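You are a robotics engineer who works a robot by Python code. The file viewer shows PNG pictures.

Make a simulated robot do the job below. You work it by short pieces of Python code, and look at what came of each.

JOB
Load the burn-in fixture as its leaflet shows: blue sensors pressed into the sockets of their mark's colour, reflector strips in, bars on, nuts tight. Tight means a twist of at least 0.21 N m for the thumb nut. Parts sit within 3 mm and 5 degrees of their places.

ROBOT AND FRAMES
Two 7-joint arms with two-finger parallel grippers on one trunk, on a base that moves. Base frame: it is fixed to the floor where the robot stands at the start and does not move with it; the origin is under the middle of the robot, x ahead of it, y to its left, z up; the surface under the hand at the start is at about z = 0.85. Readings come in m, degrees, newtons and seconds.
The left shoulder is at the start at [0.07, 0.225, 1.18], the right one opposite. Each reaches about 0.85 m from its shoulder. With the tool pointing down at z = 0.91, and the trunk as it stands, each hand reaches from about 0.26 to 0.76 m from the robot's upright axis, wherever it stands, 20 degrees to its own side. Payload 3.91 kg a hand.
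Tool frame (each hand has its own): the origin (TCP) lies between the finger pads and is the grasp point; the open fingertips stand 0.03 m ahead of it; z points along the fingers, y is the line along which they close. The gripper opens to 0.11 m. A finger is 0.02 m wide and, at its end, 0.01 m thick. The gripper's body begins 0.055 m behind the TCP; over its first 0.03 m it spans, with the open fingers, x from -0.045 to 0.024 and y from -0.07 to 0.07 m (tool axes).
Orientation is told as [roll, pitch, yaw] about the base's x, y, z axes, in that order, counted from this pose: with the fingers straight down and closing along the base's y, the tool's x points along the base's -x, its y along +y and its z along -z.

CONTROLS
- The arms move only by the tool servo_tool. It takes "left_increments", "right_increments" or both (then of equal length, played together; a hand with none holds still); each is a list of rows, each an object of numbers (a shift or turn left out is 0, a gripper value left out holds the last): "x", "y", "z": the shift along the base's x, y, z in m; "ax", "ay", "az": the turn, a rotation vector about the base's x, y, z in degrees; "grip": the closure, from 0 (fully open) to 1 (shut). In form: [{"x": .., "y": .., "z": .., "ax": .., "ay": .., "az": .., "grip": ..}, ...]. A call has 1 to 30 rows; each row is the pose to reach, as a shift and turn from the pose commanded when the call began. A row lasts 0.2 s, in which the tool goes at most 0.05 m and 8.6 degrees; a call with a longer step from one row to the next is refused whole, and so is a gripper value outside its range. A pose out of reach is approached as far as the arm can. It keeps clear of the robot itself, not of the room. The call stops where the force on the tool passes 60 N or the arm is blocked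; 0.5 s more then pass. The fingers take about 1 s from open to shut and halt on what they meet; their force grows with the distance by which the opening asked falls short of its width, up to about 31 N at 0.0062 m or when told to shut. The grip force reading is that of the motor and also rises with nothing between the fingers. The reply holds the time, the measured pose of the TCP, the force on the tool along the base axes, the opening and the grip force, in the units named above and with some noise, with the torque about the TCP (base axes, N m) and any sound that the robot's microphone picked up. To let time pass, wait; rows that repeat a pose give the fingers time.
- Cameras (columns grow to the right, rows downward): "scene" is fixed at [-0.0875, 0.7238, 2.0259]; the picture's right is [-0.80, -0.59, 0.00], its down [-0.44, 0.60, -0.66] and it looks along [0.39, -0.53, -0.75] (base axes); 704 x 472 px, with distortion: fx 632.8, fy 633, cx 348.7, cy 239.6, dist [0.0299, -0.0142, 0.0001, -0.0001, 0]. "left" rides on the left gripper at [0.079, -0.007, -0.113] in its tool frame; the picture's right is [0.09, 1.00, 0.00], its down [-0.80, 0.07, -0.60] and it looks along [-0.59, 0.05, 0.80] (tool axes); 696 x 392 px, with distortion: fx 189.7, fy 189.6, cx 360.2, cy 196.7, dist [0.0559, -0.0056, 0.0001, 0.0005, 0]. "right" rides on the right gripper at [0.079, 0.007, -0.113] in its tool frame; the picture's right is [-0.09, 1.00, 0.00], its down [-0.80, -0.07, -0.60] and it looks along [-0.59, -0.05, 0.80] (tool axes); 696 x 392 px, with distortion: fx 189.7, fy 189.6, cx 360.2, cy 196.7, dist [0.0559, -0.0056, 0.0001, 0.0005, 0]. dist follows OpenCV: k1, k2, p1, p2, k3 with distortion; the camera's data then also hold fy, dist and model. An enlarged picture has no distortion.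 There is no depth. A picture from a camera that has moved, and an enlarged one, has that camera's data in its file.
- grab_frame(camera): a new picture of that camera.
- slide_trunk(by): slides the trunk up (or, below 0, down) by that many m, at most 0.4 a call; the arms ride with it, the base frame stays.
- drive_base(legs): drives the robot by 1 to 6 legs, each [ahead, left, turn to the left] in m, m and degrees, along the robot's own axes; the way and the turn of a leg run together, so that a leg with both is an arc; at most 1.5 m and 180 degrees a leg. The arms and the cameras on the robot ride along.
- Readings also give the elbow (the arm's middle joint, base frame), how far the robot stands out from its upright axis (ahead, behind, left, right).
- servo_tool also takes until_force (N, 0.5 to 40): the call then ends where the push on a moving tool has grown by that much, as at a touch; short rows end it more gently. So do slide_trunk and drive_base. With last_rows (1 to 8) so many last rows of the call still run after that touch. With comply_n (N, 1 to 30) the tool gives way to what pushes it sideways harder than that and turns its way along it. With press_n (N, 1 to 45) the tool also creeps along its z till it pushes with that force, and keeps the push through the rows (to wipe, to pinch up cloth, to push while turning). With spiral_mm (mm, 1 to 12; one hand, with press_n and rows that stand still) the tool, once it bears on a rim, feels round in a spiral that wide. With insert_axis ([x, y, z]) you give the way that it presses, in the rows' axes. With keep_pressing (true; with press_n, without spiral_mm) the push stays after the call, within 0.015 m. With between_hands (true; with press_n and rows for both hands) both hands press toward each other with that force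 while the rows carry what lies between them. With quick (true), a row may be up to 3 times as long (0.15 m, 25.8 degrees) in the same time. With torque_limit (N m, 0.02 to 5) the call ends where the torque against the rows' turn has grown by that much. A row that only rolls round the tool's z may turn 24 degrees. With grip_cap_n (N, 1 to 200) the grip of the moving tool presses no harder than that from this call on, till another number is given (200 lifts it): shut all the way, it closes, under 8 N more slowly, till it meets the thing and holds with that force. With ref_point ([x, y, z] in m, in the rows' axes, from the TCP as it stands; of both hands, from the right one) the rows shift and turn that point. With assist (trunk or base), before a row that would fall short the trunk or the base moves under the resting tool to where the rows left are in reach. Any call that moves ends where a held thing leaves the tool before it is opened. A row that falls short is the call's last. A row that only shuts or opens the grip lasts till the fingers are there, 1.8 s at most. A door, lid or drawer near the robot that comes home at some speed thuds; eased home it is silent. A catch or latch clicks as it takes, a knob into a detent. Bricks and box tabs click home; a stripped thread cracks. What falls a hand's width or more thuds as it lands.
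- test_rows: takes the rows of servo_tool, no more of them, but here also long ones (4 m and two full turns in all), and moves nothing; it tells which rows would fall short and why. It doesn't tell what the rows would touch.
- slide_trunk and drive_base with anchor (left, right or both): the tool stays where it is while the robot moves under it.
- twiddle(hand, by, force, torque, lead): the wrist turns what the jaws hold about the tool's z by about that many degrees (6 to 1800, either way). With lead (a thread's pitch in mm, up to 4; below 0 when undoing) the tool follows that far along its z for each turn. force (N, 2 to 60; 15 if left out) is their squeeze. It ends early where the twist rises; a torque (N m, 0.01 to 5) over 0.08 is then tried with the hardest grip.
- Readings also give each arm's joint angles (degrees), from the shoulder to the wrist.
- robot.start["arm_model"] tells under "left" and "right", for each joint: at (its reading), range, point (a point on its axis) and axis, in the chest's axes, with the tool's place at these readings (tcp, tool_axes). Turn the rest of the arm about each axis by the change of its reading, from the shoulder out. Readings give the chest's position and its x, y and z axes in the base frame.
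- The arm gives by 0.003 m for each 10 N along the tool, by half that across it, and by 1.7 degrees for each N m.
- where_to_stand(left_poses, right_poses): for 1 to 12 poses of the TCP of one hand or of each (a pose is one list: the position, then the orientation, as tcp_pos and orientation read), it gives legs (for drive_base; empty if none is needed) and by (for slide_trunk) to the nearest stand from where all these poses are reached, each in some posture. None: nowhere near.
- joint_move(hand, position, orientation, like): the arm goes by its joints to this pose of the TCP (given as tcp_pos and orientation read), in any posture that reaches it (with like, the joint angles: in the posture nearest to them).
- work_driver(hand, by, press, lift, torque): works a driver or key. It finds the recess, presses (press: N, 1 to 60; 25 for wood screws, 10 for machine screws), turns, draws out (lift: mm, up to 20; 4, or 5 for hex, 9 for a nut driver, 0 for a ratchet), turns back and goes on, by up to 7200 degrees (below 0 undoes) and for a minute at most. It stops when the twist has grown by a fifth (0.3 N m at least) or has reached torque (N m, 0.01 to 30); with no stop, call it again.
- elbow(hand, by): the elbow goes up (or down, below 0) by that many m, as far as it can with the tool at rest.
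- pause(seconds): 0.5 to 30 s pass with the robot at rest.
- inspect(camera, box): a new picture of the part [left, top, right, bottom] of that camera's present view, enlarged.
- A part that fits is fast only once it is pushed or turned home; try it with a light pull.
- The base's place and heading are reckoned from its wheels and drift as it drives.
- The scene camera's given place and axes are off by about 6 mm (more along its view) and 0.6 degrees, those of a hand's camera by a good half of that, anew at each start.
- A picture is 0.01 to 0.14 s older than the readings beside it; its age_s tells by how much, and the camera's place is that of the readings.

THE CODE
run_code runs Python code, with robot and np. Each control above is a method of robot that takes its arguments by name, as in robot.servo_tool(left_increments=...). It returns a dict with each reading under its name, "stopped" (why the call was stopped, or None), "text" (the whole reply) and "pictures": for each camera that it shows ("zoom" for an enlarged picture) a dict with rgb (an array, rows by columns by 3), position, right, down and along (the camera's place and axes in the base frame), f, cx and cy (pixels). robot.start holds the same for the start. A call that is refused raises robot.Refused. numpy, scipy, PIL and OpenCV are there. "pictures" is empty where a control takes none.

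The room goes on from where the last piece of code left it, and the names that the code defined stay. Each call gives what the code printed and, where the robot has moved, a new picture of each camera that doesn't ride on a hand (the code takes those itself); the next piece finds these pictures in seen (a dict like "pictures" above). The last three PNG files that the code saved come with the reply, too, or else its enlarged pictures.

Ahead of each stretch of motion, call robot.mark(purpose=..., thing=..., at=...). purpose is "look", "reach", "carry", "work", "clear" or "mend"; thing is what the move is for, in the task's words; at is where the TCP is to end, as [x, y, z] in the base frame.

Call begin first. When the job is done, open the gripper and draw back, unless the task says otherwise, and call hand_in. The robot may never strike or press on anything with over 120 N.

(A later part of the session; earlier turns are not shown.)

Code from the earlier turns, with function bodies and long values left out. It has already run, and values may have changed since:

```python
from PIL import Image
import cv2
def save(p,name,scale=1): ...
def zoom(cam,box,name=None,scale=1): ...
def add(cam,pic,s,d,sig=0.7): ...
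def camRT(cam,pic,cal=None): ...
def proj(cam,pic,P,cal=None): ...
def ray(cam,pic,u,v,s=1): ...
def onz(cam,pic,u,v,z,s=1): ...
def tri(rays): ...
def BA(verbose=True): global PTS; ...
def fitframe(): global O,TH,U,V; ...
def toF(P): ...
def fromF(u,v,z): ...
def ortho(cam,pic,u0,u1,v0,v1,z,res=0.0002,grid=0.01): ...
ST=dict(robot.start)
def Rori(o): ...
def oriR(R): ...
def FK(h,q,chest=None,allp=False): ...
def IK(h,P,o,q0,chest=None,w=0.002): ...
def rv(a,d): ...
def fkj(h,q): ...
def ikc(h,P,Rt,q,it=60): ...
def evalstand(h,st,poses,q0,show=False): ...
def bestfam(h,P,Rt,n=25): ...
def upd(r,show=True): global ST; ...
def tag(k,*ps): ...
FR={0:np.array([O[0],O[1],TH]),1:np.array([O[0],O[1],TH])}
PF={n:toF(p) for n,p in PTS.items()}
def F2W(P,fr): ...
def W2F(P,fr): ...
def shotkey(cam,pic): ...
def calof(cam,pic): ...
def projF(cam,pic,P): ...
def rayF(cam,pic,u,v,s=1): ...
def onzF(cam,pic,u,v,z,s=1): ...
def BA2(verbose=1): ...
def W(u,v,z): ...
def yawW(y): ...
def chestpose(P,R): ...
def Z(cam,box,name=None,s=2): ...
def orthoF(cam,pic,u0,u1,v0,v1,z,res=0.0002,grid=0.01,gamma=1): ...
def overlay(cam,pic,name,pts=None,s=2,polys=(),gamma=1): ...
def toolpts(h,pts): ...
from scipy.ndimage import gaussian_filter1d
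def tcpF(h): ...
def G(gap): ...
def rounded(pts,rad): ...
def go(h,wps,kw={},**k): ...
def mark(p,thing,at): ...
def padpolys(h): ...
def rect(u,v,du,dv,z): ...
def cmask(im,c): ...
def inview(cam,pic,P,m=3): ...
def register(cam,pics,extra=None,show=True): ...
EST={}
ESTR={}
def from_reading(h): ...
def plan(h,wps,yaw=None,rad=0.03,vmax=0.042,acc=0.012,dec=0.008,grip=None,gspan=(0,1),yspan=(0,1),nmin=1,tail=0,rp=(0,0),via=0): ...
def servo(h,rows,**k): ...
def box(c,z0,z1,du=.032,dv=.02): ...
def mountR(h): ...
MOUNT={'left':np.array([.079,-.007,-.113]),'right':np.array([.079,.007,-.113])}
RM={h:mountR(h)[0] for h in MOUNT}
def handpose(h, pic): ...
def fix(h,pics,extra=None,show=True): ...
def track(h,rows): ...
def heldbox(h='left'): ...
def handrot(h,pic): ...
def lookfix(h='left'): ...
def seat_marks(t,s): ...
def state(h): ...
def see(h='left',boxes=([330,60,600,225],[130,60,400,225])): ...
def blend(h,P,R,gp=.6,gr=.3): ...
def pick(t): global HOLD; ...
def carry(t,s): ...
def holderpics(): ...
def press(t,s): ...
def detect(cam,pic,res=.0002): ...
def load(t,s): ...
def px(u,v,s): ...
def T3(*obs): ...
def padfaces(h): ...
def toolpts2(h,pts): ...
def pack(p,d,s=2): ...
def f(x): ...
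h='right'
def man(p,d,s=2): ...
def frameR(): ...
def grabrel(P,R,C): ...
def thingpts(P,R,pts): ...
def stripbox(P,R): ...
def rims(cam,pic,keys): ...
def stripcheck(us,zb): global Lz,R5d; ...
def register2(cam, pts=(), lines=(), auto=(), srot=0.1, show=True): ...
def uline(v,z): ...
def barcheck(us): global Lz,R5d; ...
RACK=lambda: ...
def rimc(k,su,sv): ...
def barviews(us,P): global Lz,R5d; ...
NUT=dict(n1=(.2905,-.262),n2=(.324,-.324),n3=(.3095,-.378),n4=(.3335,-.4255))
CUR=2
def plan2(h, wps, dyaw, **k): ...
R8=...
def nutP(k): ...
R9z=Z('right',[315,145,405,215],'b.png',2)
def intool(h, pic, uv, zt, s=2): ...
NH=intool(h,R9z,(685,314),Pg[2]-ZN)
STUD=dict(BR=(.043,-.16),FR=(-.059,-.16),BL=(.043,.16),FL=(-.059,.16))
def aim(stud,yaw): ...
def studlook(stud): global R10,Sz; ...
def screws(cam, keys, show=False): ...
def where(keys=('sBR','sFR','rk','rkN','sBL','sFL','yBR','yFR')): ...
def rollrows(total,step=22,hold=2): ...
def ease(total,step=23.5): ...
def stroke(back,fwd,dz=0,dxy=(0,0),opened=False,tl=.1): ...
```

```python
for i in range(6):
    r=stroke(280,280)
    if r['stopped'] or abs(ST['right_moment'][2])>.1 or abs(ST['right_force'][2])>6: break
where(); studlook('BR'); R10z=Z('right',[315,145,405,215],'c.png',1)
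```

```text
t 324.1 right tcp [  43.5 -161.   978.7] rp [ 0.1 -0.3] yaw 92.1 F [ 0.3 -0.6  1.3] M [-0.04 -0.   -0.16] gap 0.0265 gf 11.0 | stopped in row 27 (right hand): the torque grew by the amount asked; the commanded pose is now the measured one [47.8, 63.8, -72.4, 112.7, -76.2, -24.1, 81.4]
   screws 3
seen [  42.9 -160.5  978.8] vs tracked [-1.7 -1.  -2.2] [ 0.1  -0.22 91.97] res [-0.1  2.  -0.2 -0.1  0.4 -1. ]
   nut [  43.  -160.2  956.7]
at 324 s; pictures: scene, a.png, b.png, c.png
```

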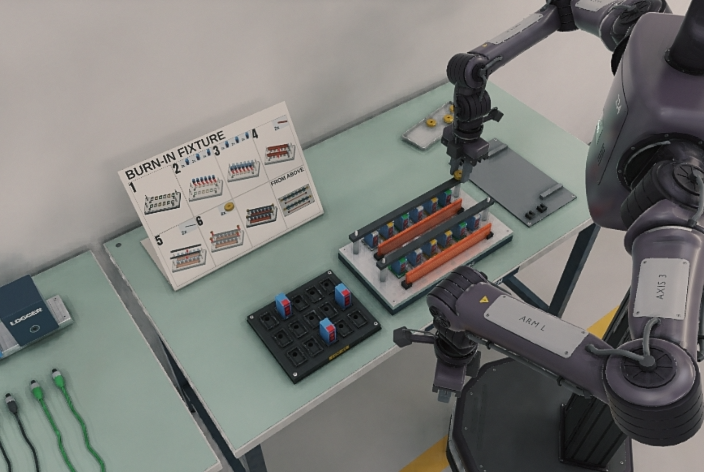

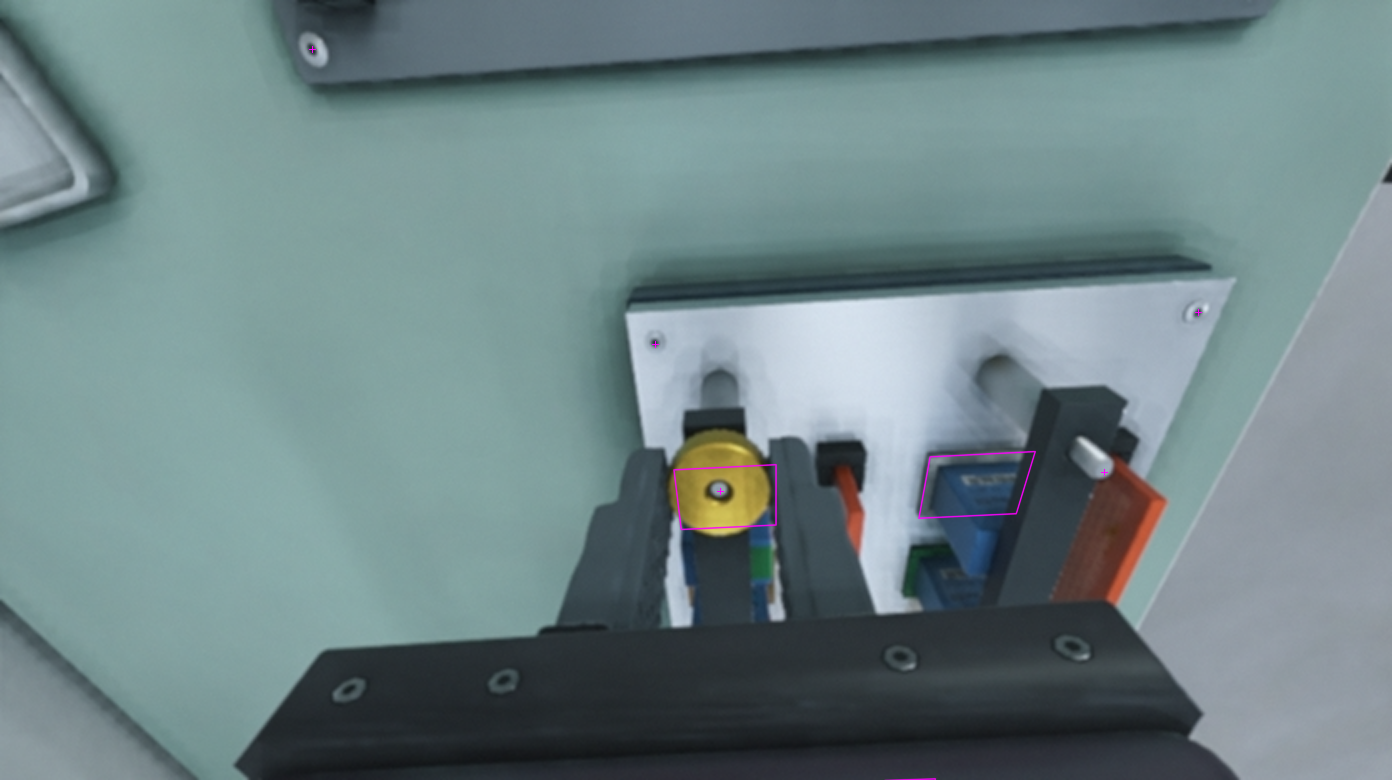

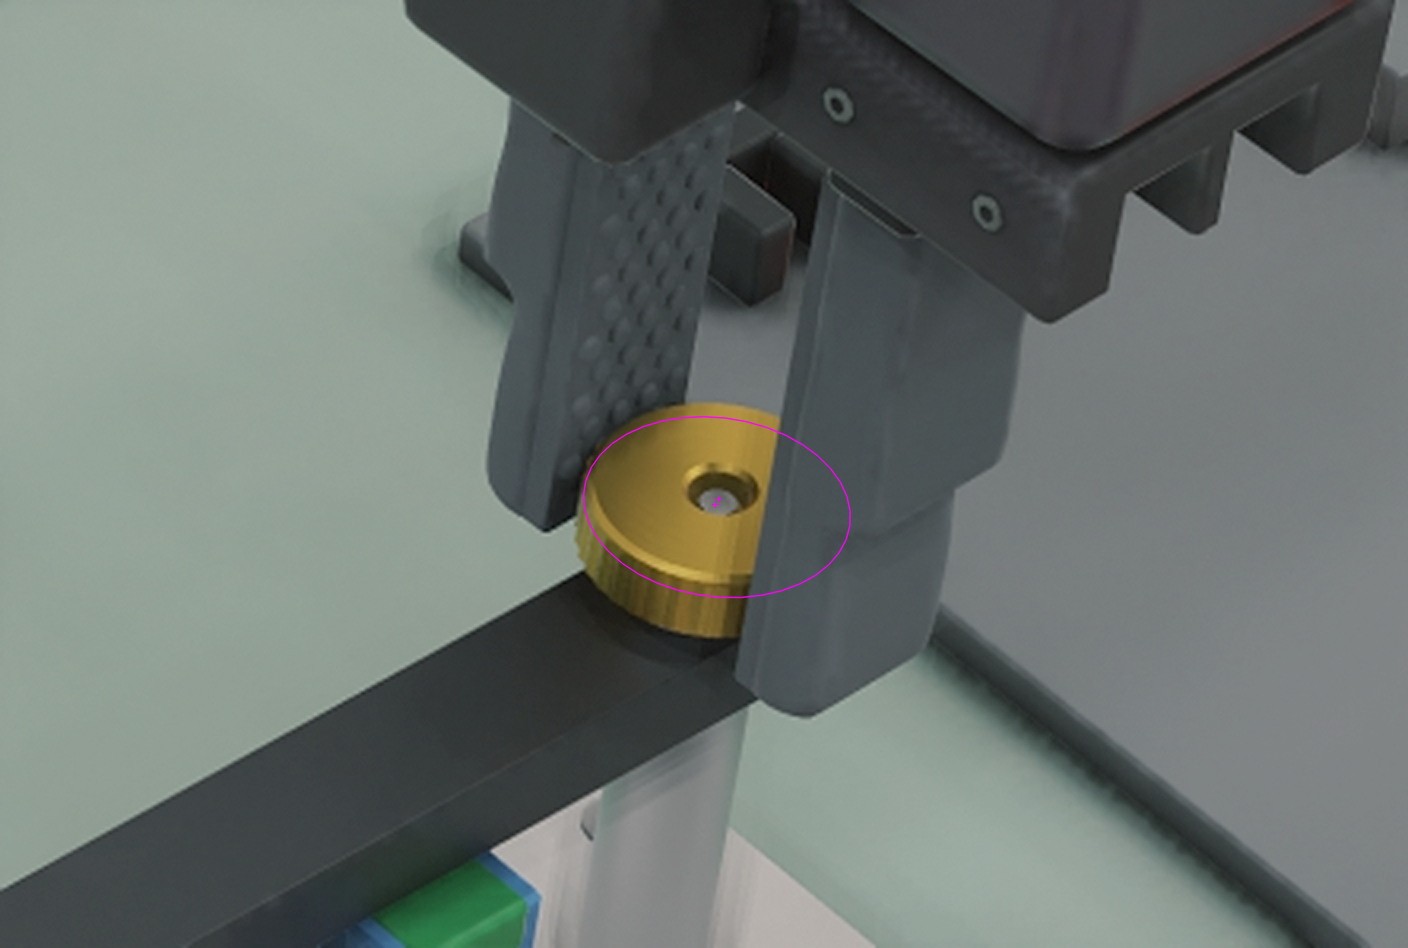

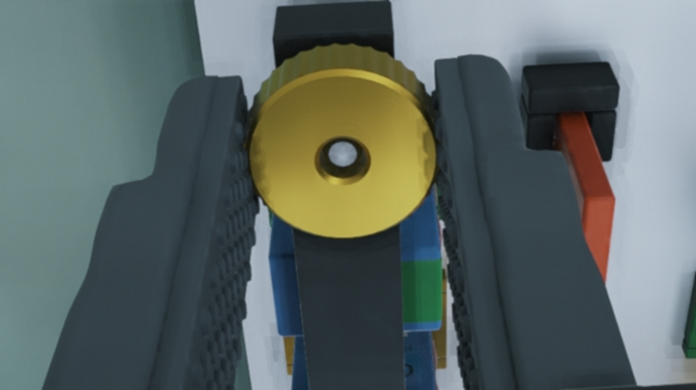

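```python
tot=0
for i in range(10):
    st=5.0
    r=upd(robot.servo_tool(right_increments=[dict(az=-st/2,grip=1.0),dict(az=-st,z=-st/360*.001),dict(az=-st,z=-st/360*.001)],grip_cap_n=200,torque_limit=.6),False); tot+=st; print(tot,state(h))
    if r['stopped'] or ST['right_moment'][2]>.27: break
R10z=Z('right',[315,145,405,215],'c.png',1)
```

```text
5.0 t 324.9 right tcp [  43.6 -160.7  978.7] rp [ 0.2 -0.3] yaw 87.9 F [ 0.6 -0.4 -0.5] M [-0.02  0.05  0.28] gap 0.0264 gf 30.4 |
at 325 s; pictures: scene, c.png
```

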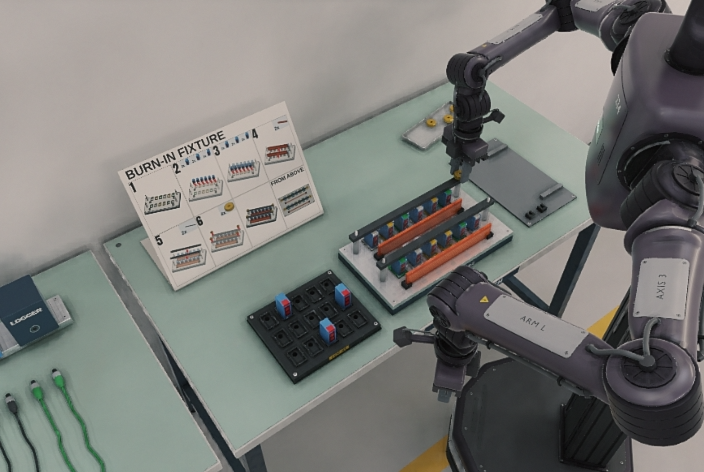

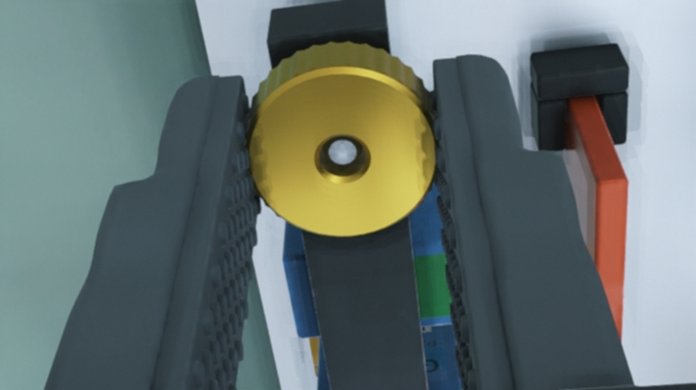

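```python
r=upd(robot.servo_tool(right_increments=[dict(az=-1.5),dict(az=-3),dict(az=-3),dict(az=-3)],torque_limit=.25),False); print(state(h)); print(ST['right_joint angles'])
R10y=Z('right',[315,145,405,215])
Image.fromarray(np.vstack([R10z['rgb'],R10y['rgb']]).astype(np.uint8)).resize((1044,1170),Image.LANCZOS).save('c.png')
```

```text
t 325.8 right tcp [  43.6 -160.7  978.7] rp [ 0.3 -0.3] yaw 85.2 F [-0.4 -0.2  0.1] M [ 0.01 -0.16  0.28] gap 0.0264 gf 29.1 | 
[47.3, 63.6, -71.8, 112.5, -76.7, -24.1, 88.3]
at 326 s; pictures: scene, c.png
```

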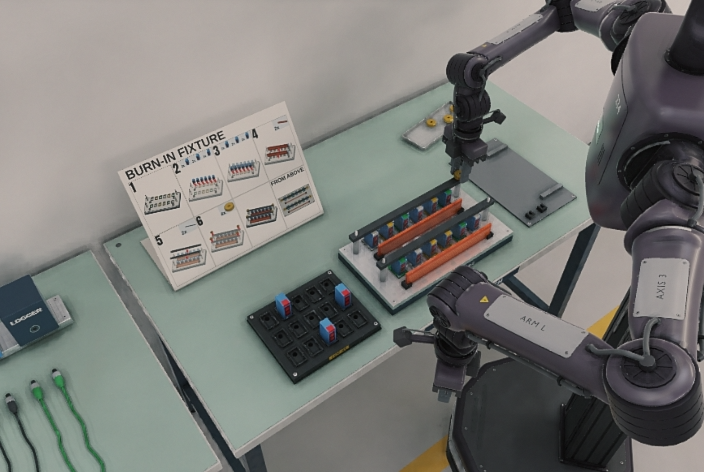

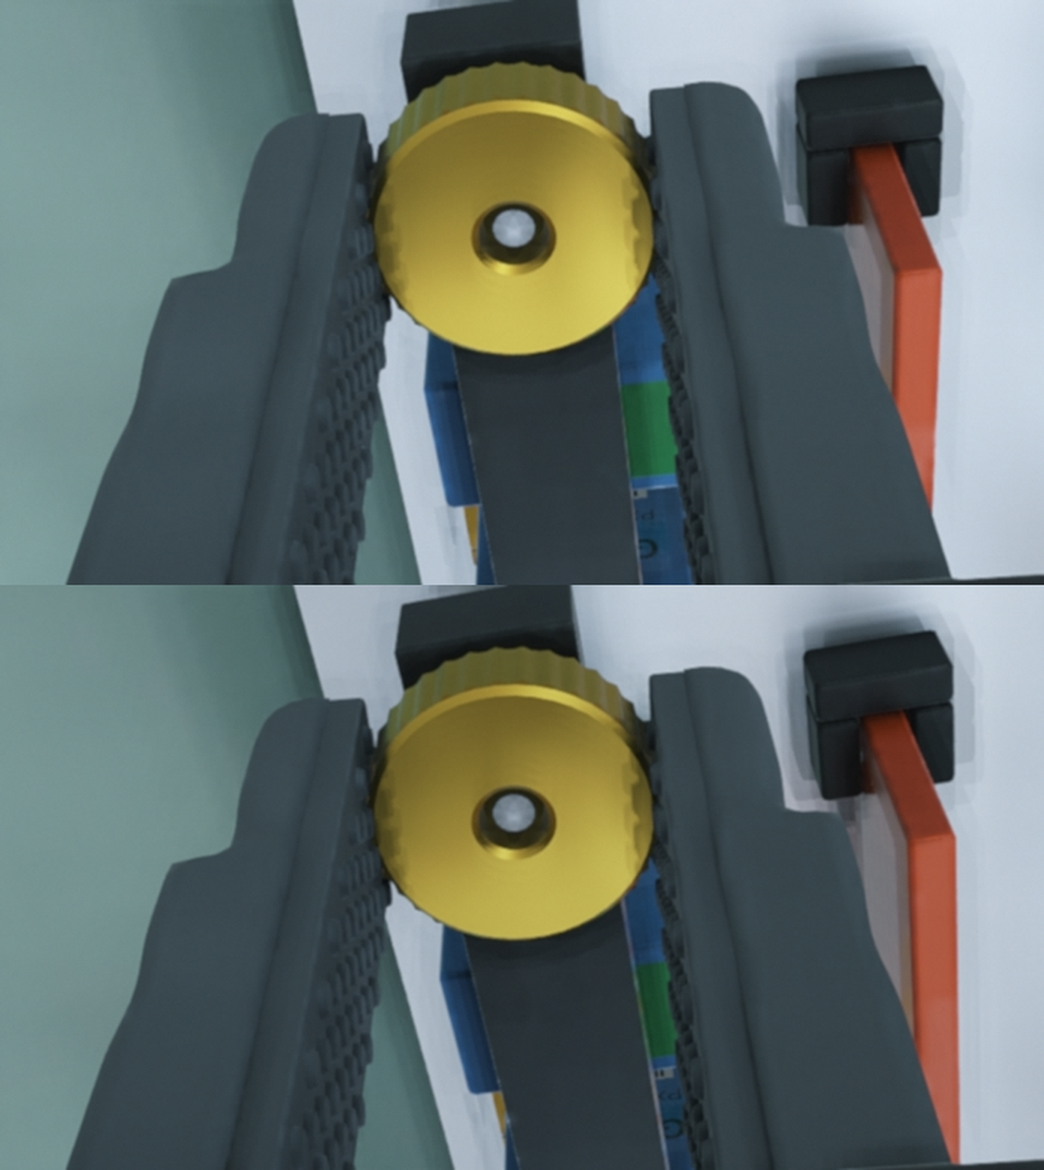

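```python
def knurl(pic,c=None,z=.0265):
    Rn,tn=camRT(h,pic,np.zeros(6)); Rt=Rn@RM[h].T; T=tn-Rt@MOUNT[h]
    a=np.radians(np.arange(-50,50,.1)); zs=np.arange(.0238,.030,.0001); c=NH[:2] if c is None else c
    Pt=np.stack(np.broadcast_arrays(c[0]+.014*np.cos(a)[None,:],c[1]+.014*np.sin(a)[None,:],zs[:,None]),-1)
    m=proj(h,pic,T+Pt@Rt.T).astype(np.float32); return cv2.remap(np.asarray(pic['rgb']).astype(np.uint8),m[...,0],m[...,1],cv2.INTER_CUBIC)
ks=[knurl(p) for p in(R10z,R10y)]
im=np.vstack([np.repeat(k,2,0) for k in ks]).astype(float); Image.fromarray(np.clip((im-20)*2,0,255).astype(np.uint8)).save('c.png')
for k in ks:
    s_=k[10:45].astype(float).mean((0,2)); s_-=gaussian_filter1d(s_,60); F=np.array([np.sum(s_*np.hanning(len(s_))*np.exp(-1j*n*np.radians(np.arange(-50,50,.1)))) for n in range(20,60)]); n=np.argmax(np.abs(F)); print(n+20,np.degrees(np.angle(F[n]))/(n+20),np.abs(F[n]))
```

```text
38 -3.0523607803516666 503.39636196526993
38 -2.9449977961592246 540.4933426193564
at 326 s; pictures: c.png
```

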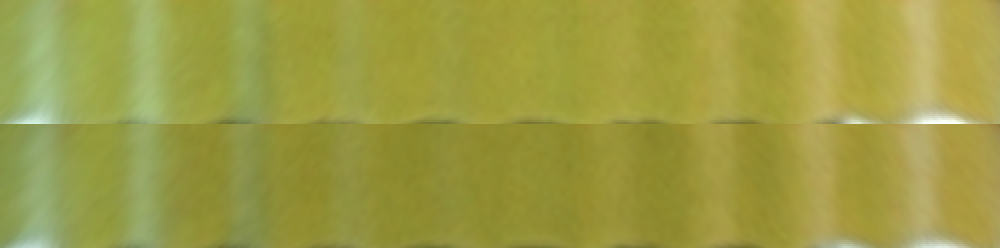

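```python
r=upd(robot.servo_tool(right_increments=[dict(az=-3.),dict(az=-6.),dict(az=-9.),dict(az=-12.),dict(az=-12.),dict(az=-12.)],torque_limit=.15),False); print(state(h)); print(ST['right_joint angles'])
R10x=Z('right',[315,145,405,215]); ks=[knurl(p) for p in(R10y,R10x)]
im=np.vstack([np.repeat(k,2,0) for k in ks]).astype(float); Image.fromarray(np.clip((im-20)*2,0,255).astype(np.uint8)).save('c.png')
```

```text
t 327.4 right tcp [  43.6 -160.7  978.8] rp [0.2 0. ] yaw 76.9 F [ 0.2 -0.   0.7] M [-0.06 -0.1  -0.04] gap 0.0265 gf 30.0 | stopped in row 4 (right hand): the torque grew by the amount asked; the commanded pose is now the measured one
[46.7, 63.4, -71.0, 112.5, -77.1, -24.4, 96.5]
at 327 s; pictures: scene, c.png
```

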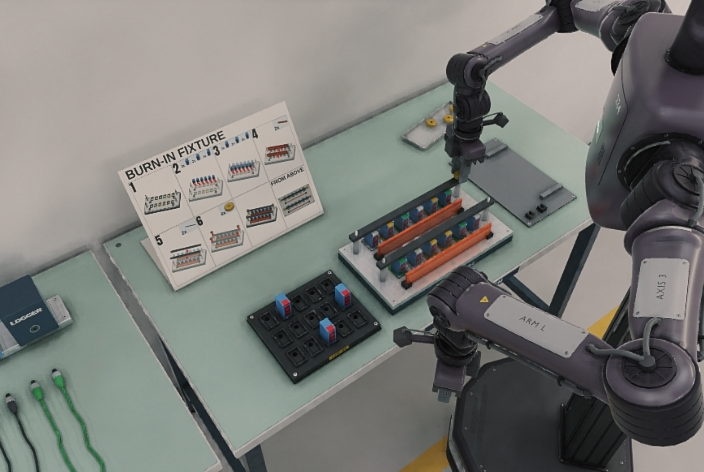

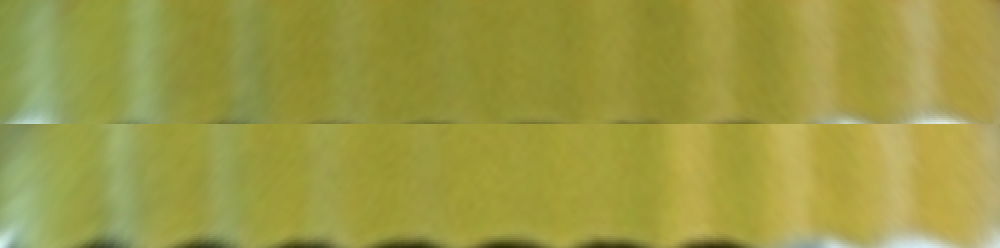

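```python
def tonut(k,yaw,last):
    global R8
    EST[h]=np.array([*STUD[last],.979]); ESTR[h]=Rori(ST['right_orientation']); e=EST[h].copy()
    mark('clear','tightened thumb nut',(e[0],e[1],1.02))
    servo(h,[dict(grip=G(.034))],grip_cap_n=200)
    u,v=NUT[k]; mark('reach','thumb nut',(u,v,.886))
    rows=plan(h,[(e[0],e[1],1.025),(u,v,1.025),(u,v,.935)],yaw=yaw,rad=[.025,.07],yspan=(.05,.92),vmax=.045,dec=.006); print(len(rows),rows[-1])
    t=robot.test_rows(right_increments=rows)['text']; print(t); assert 'every row' in t
    servo(h,rows); print(ST['right_joint angles'])
    R8=Z('right',[160,40,560,240]); overlay(h,R8,'a.png',pts={k:np.r_[p,.864] for k,p in NUT.items()})
NUT.pop('n1'); tonut('n2',190,'BR')
full=dict(robot.grab_frame(camera=h)['pictures'][h],stand=CUR); print(projF(h,full,np.array([.043,-.16,.95])))
Z('scene',[440,160,480,190],'b.png',1.5)
```

```text
t 328.2 right tcp [  42.4 -160.1  980.3] rp [0.1 0.1] yaw 77.0 F [-0.8  0.4 -0.2] M [-0.05 -0.01  0.01] gap 0.0344 gf 0.0 | 
20 {'x': 0.2176, 'y': -0.24188, 'z': -0.044, 'ax': 0.10251, 'ay': -0.21326, 'az': 113.1446}
every row is in reach
t 333.2 right tcp [ 325.8 -323.2  935.6] rp [ 0.1 -0.5] yaw 190.1 F [-0.3  0.5  0.5] M [0.02 0.02 0.03] gap 0.0344 gf 0.1 | 
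[64.6, 56.8, -92.6, 41.1, -63.8, 8.5, -73.1]
[227.8547 346.751 ]
at 333 s; pictures: scene, a.png, b.png
```

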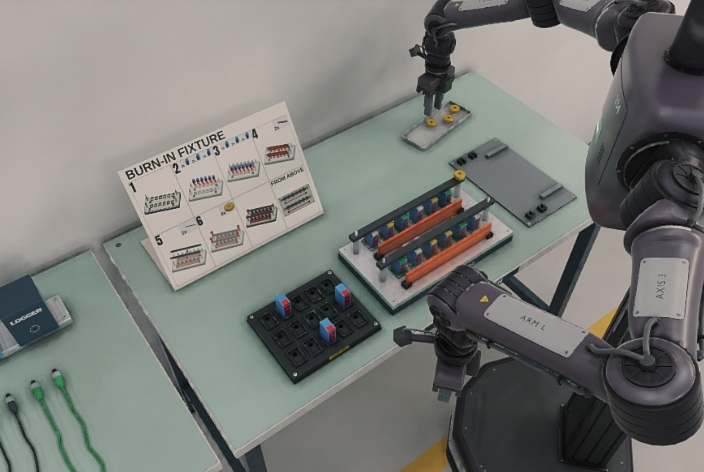

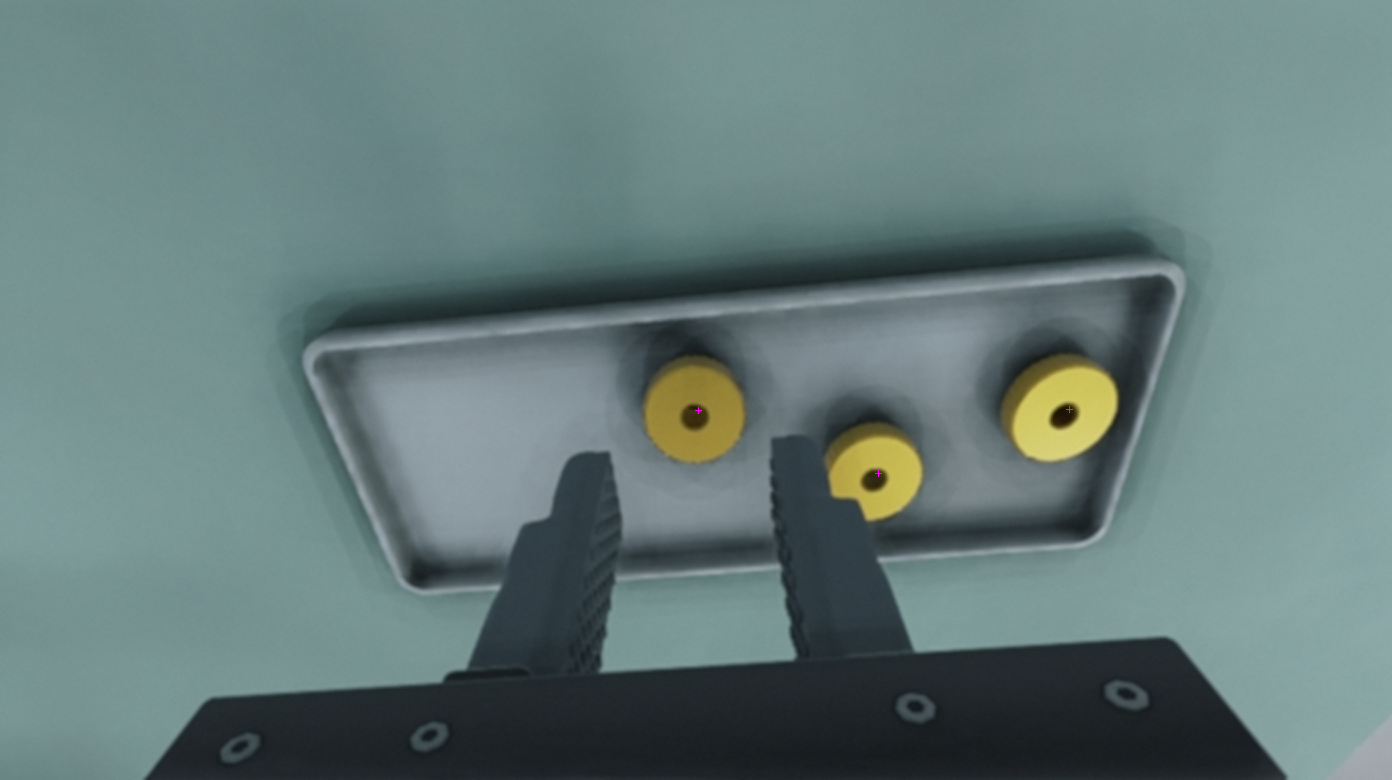

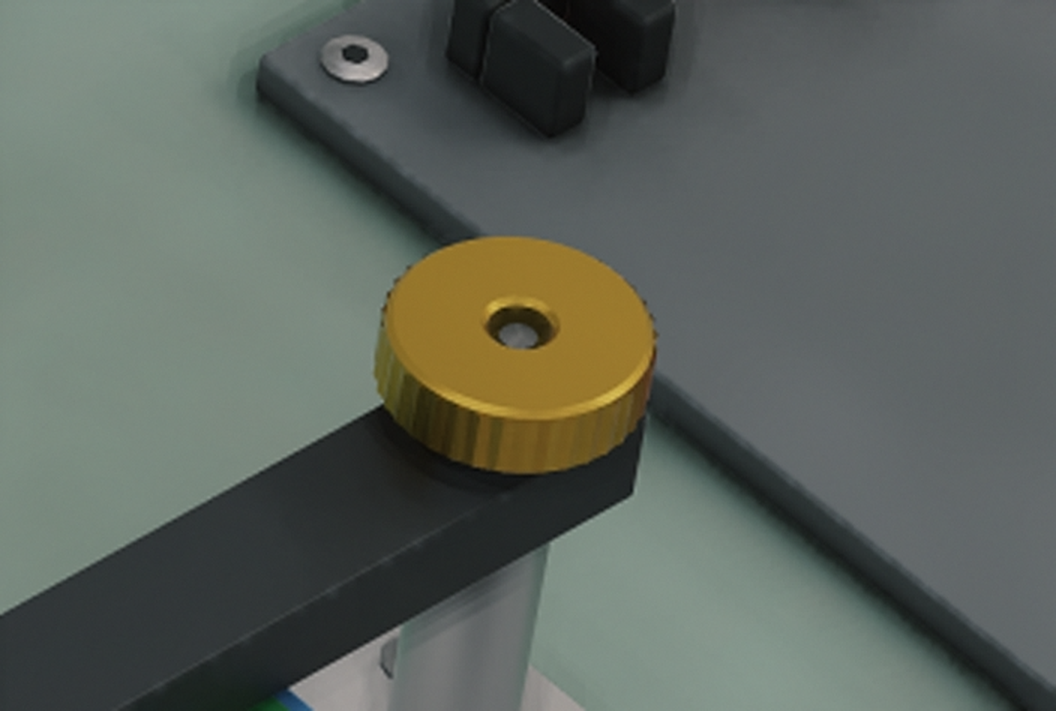

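```python
def nuthole(pic):
    # the held nut's hole in the tool frame, from the gold top face's outline on its far side and the pads' middle
    Rn,tn=camRT(h,pic,np.zeros(6)); Rt=Rn@RM[h].T; T=tn-Rt@MOUNT[h]; return Rt,T
def heldx(pic,zt):
    Rt,T=nuthole(pic); xs=np.arange(-.02,-.006,.00005); ys=np.arange(-.002,.0021,.0002)
    Pt=np.stack(np.broadcast_arrays(xs[None,:],ys[:,None],zt),-1); m=proj(h,pic,T+Pt@Rt.T).astype(np.float32)
    im=cv2.remap(np.asarray(pic['rgb']).astype(np.uint8),m[...,0],m[...,1],cv2.INTER_LINEAR).astype(float).mean(0); y=im[:,0]-im[:,2]
    i=np.argmax(np.gradient(gaussian_filter1d(y,3))); return xs[i]
print('reference',heldx(R9z,.0221))
EDGE=heldx(R9z,.0221)+.0003
def grabnut(k,yaw,obs):
    global NH,R9z
    P,R=register2(h,[(R8,nutP(n),uv) for n,uv in obs.items()],srot=.12); blend(h,P,R,1,.5); u,v=NUT[k]
    rows=plan(h,[(u,v,.915),(u,v,.886)],yaw=yaw,rad=.01,vmax=.015,dec=.003)
    r=servo(h,rows+[dict(rows[-1],grip=1.0)]); assert .025<ST['right_finger_gap']<.0285 and np.linalg.norm(ST['right_force'])<5
    R9z=Z('right',[315,145,405,215],'b.png',1)
    NH=np.array([heldx(R9z,.0221)-EDGE,-.0002,.0221]); print('nut in hand',NH); NUT.pop(k)
def tostud(s,yaw=280,z=1.012):
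    e=EST[h].copy(); u,v=aim(s,yaw)
    mark('carry','thumb nut, to its stud',(u,v,.985))
    rows=plan(h,[(e[0],e[1],1.03),(u,v,1.03),(u,v,z)],yaw=yaw,rad=[.09,.03],yspan=(.08,.9),vmax=.045,dec=.005); print(len(rows))
    t=robot.test_rows(right_increments=rows)['text']; print(t); assert 'every row' in t
    servo(h,rows); print(ST['right_joint angles'])
grabnut('n2',190,dict(n2=(695,417),n3=(875,480),n4=(1064,415)))
tostud('BL',z=1.005)
pts=screws(h,['sBL','sFL','yBR','yFR','sBR','sFR'],True); print(len(pts)); P,R=register2(h,pts,srot=.12); print('nut',W2F(W(*P)+R@NH,FR[CUR]))
studlook('BL')
```

```text
reference -0.013899999999999826
seen [ 325.7 -323.9  935. ] vs tracked [1.7 0.1 0. ] [ -0.02  -0.25 190.27] res [ 0.2  0.  -0.7 -0.9  0.4  0.7]
t 335.5 right tcp [ 321.1 -324.   885.9] rp [-0.2 -0.2] yaw 190.2 F [-0.4  0.3  0.3] M [-0.    0.01 -0.04] gap 0.0266 gf 30.6 | 
nut in hand [ 0.     -0.0002  0.0221]
22
every row is in reach
t 341.1 right tcp [  40.8  159.3 1005.3] rp [0.1 0.1] yaw -79.8 F [-0.5  0.2 -0.9] M [-0.01 -0.    0.  ] gap 0.0266 gf 30.7 | 
[84.7, 0.8, -111.0, 51.6, -69.7, 8.4, -96.3]
4
seen [  41.3  160.6 1004.9] vs tracked [-1.9  0.5 -0.1] [ -0.06   0.23 -79.84] res [ 0.5  0.1 -0.9 -0.5 -0.2 -0.1  0.5  0.4]
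nut [0.0411 0.1606 0.9828]
at 341 s; pictures: scene, c.png, a.png, b.png
```

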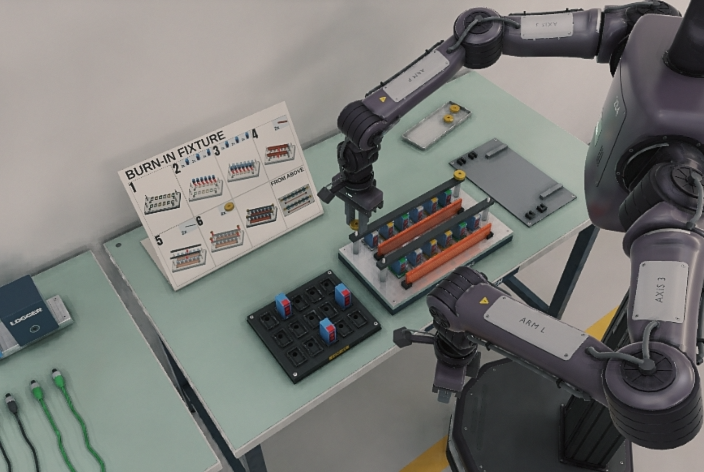

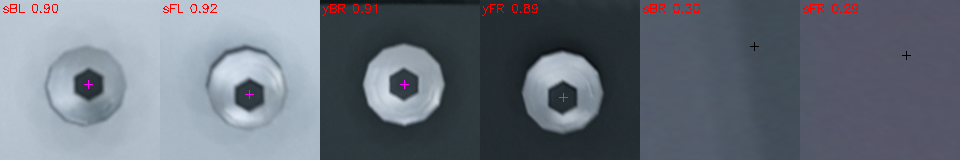

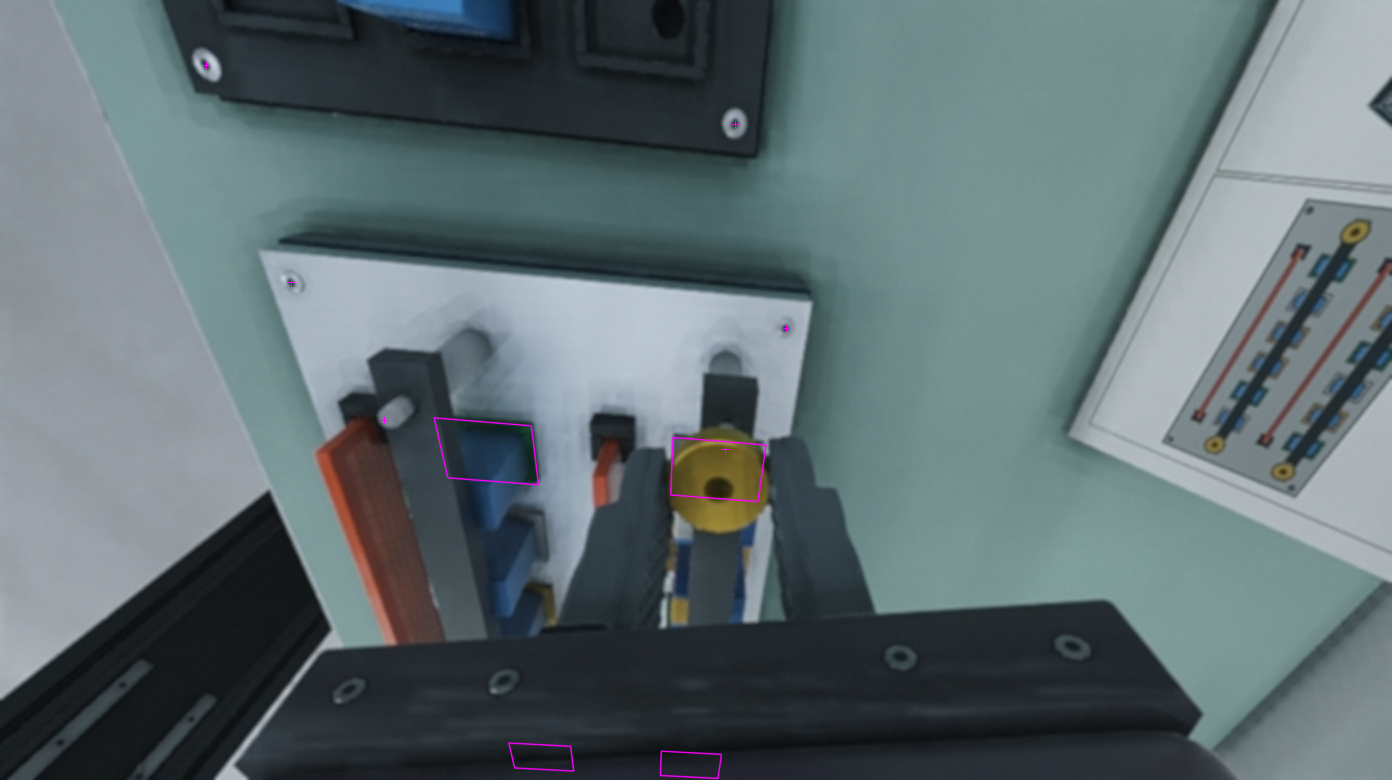

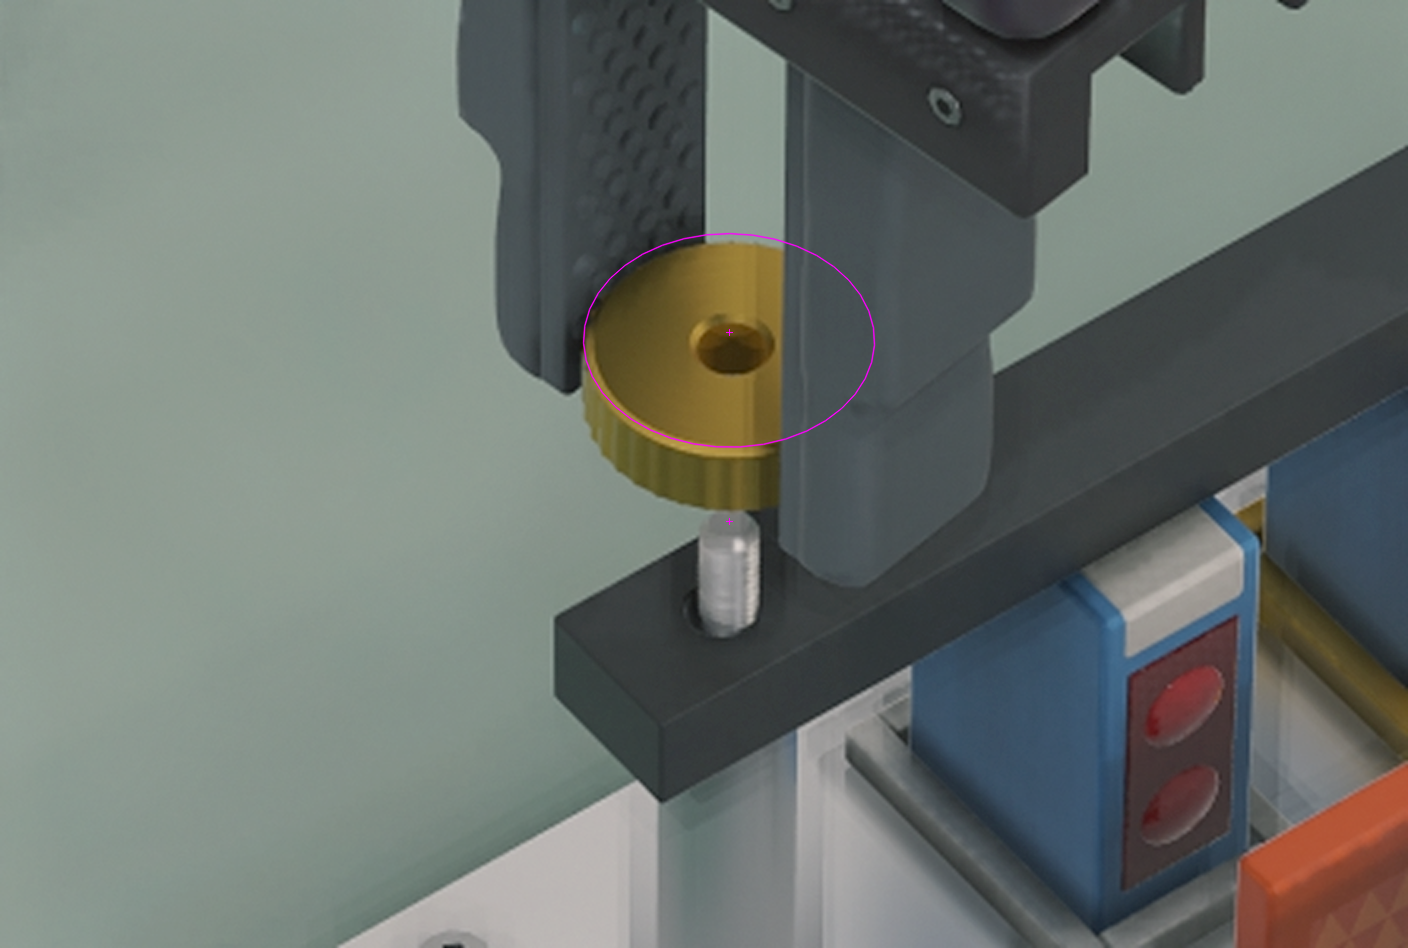

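```python
KEYS=('sBR','sFR','rk','rkN','sBL','sFL','yBR','yFR')
def seton(s,P,R):
    blend(h,P,R,.65,.3); u,v=aim(s,280); T=PF['t'+s][:2]
    go(h,[(u,v,P[2]-.008),(u,v,.9925)],yaw=280,rad=.003,vmax=.007,dec=.002)
    P,R=where(); err=T-W2F(W(*P)+R@NH,FR[CUR])[:2]; print('   off',np.round(err*1000,2)); assert np.abs(err).max()<.002
    e=EST[h]; mark('work','screw the thumb nut onto its stud',(u,v,.979))
    r=go(h,[(e[0]+err[0],e[1]+err[1],e[2]-.002),(e[0]+err[0],e[1]+err[1],e[2]-(P[2]-.9855))],rad=.0005,vmax=.0025,kw=dict(until_force=3))
    P,R=where(); assert P[2]<.9872
    j7=ST['right_joint angles'][6]; tot=float(min(250,140-j7))
    servo(h,rollrows(-tot),press_n=4,torque_limit=.15); print(ST['right_joint angles']); where()
seton('BL',P,R)
studlook('BL')
```

```text
t 341.9 right tcp [ 44.1 159.8 993.8] rp [ 0.  -0.1] yaw -79.8 F [-1.  -0.4 -0.2] M [0.01 0.01 0.  ] gap 0.0266 gf 30.7 | 
   screws 4
seen [ 43.7 160.6 992.6] vs tracked [0.5 0.6 0.1] [ -0.07  -0.06 -79.9 ] res [ 0.4 -0.4 -0.8 -0.6  0.   0.4  0.2  0.4]
   nut [ 43.5 160.5 970.5]
   off [-0.62 -0.68]
t 343.1 right tcp [ 43.8 159.9 990.5] rp [ 0.  -0.1] yaw -79.8 F [-0.7 -1.2 -0.1] M [-0.01 -0.01 -0.01] gap 0.0266 gf 31.2 | stopped in row 3 (right hand): the force on the tool changed by as much as was asked; the commanded pose now lies on the row's line, as far along as the tool got
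   screws 4
seen [ 42.6 159.9 989.2] vs tracked [-1.2 -0.  -1.3] [ -0.07  -0.02 -79.87] res [ 0.7 -0.3 -0.9 -0.7 -0.2  0.3  0.3  0.5]
   nut [ 42.4 159.8 967.1]
Traceback (most recent call last):
  File "code79", line 12, in <module>
    seton('BL',P,R)
    ~~~~~^^^^^^^^^^
  File "code79", line 9, in seton
    P,R=where(); assert P[2]<.9872
                        ^^^^^^^^^^
AssertionError
at 343 s; pictures: scene, 629_zoom.png, 630_zoom.png, 631_zoom.png
```

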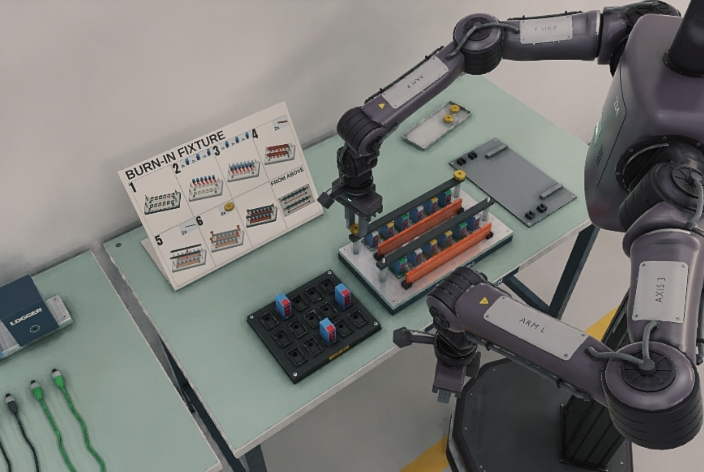

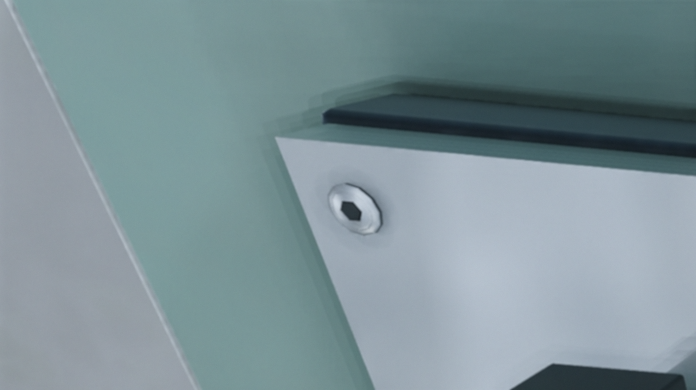

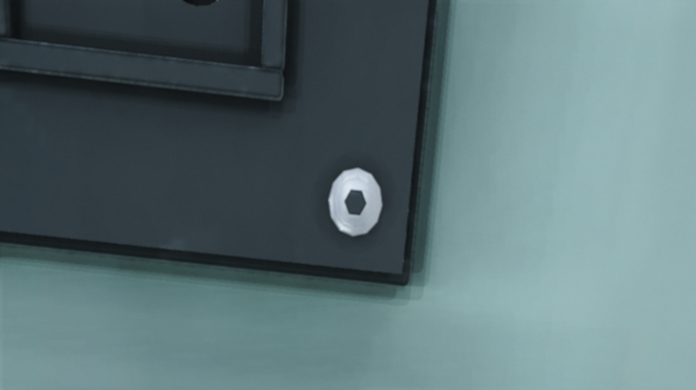

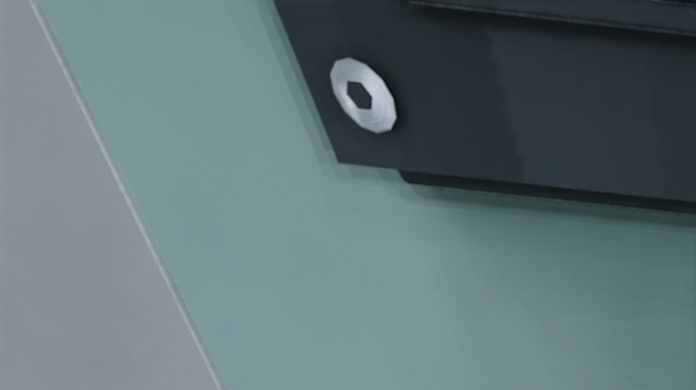

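```python
servo(h,[dict(az=0.)]*4,press_n=4); P,R=where(); studlook('BL')
```

```text
t 344.2 right tcp [ 43.5 158.1 985.4] rp [ 0.1 -0.2] yaw -79.8 F [ 0.8 -1.4 -0.3] M [-0.05 -0.06  0.03] gap 0.0266 gf 31.2 | 
   screws 4
seen [ 43.  159.4 984.1] vs tracked [-0.5  1.3 -1.3] [ -0.06   0.   -79.88] res [ 0.5  0.1 -1.5 -1.3 -0.1 -0.   0.5  0.7]
   nut [ 42.8 159.4 962. ]
at 344 s; pictures: scene, a.png, b.png
```

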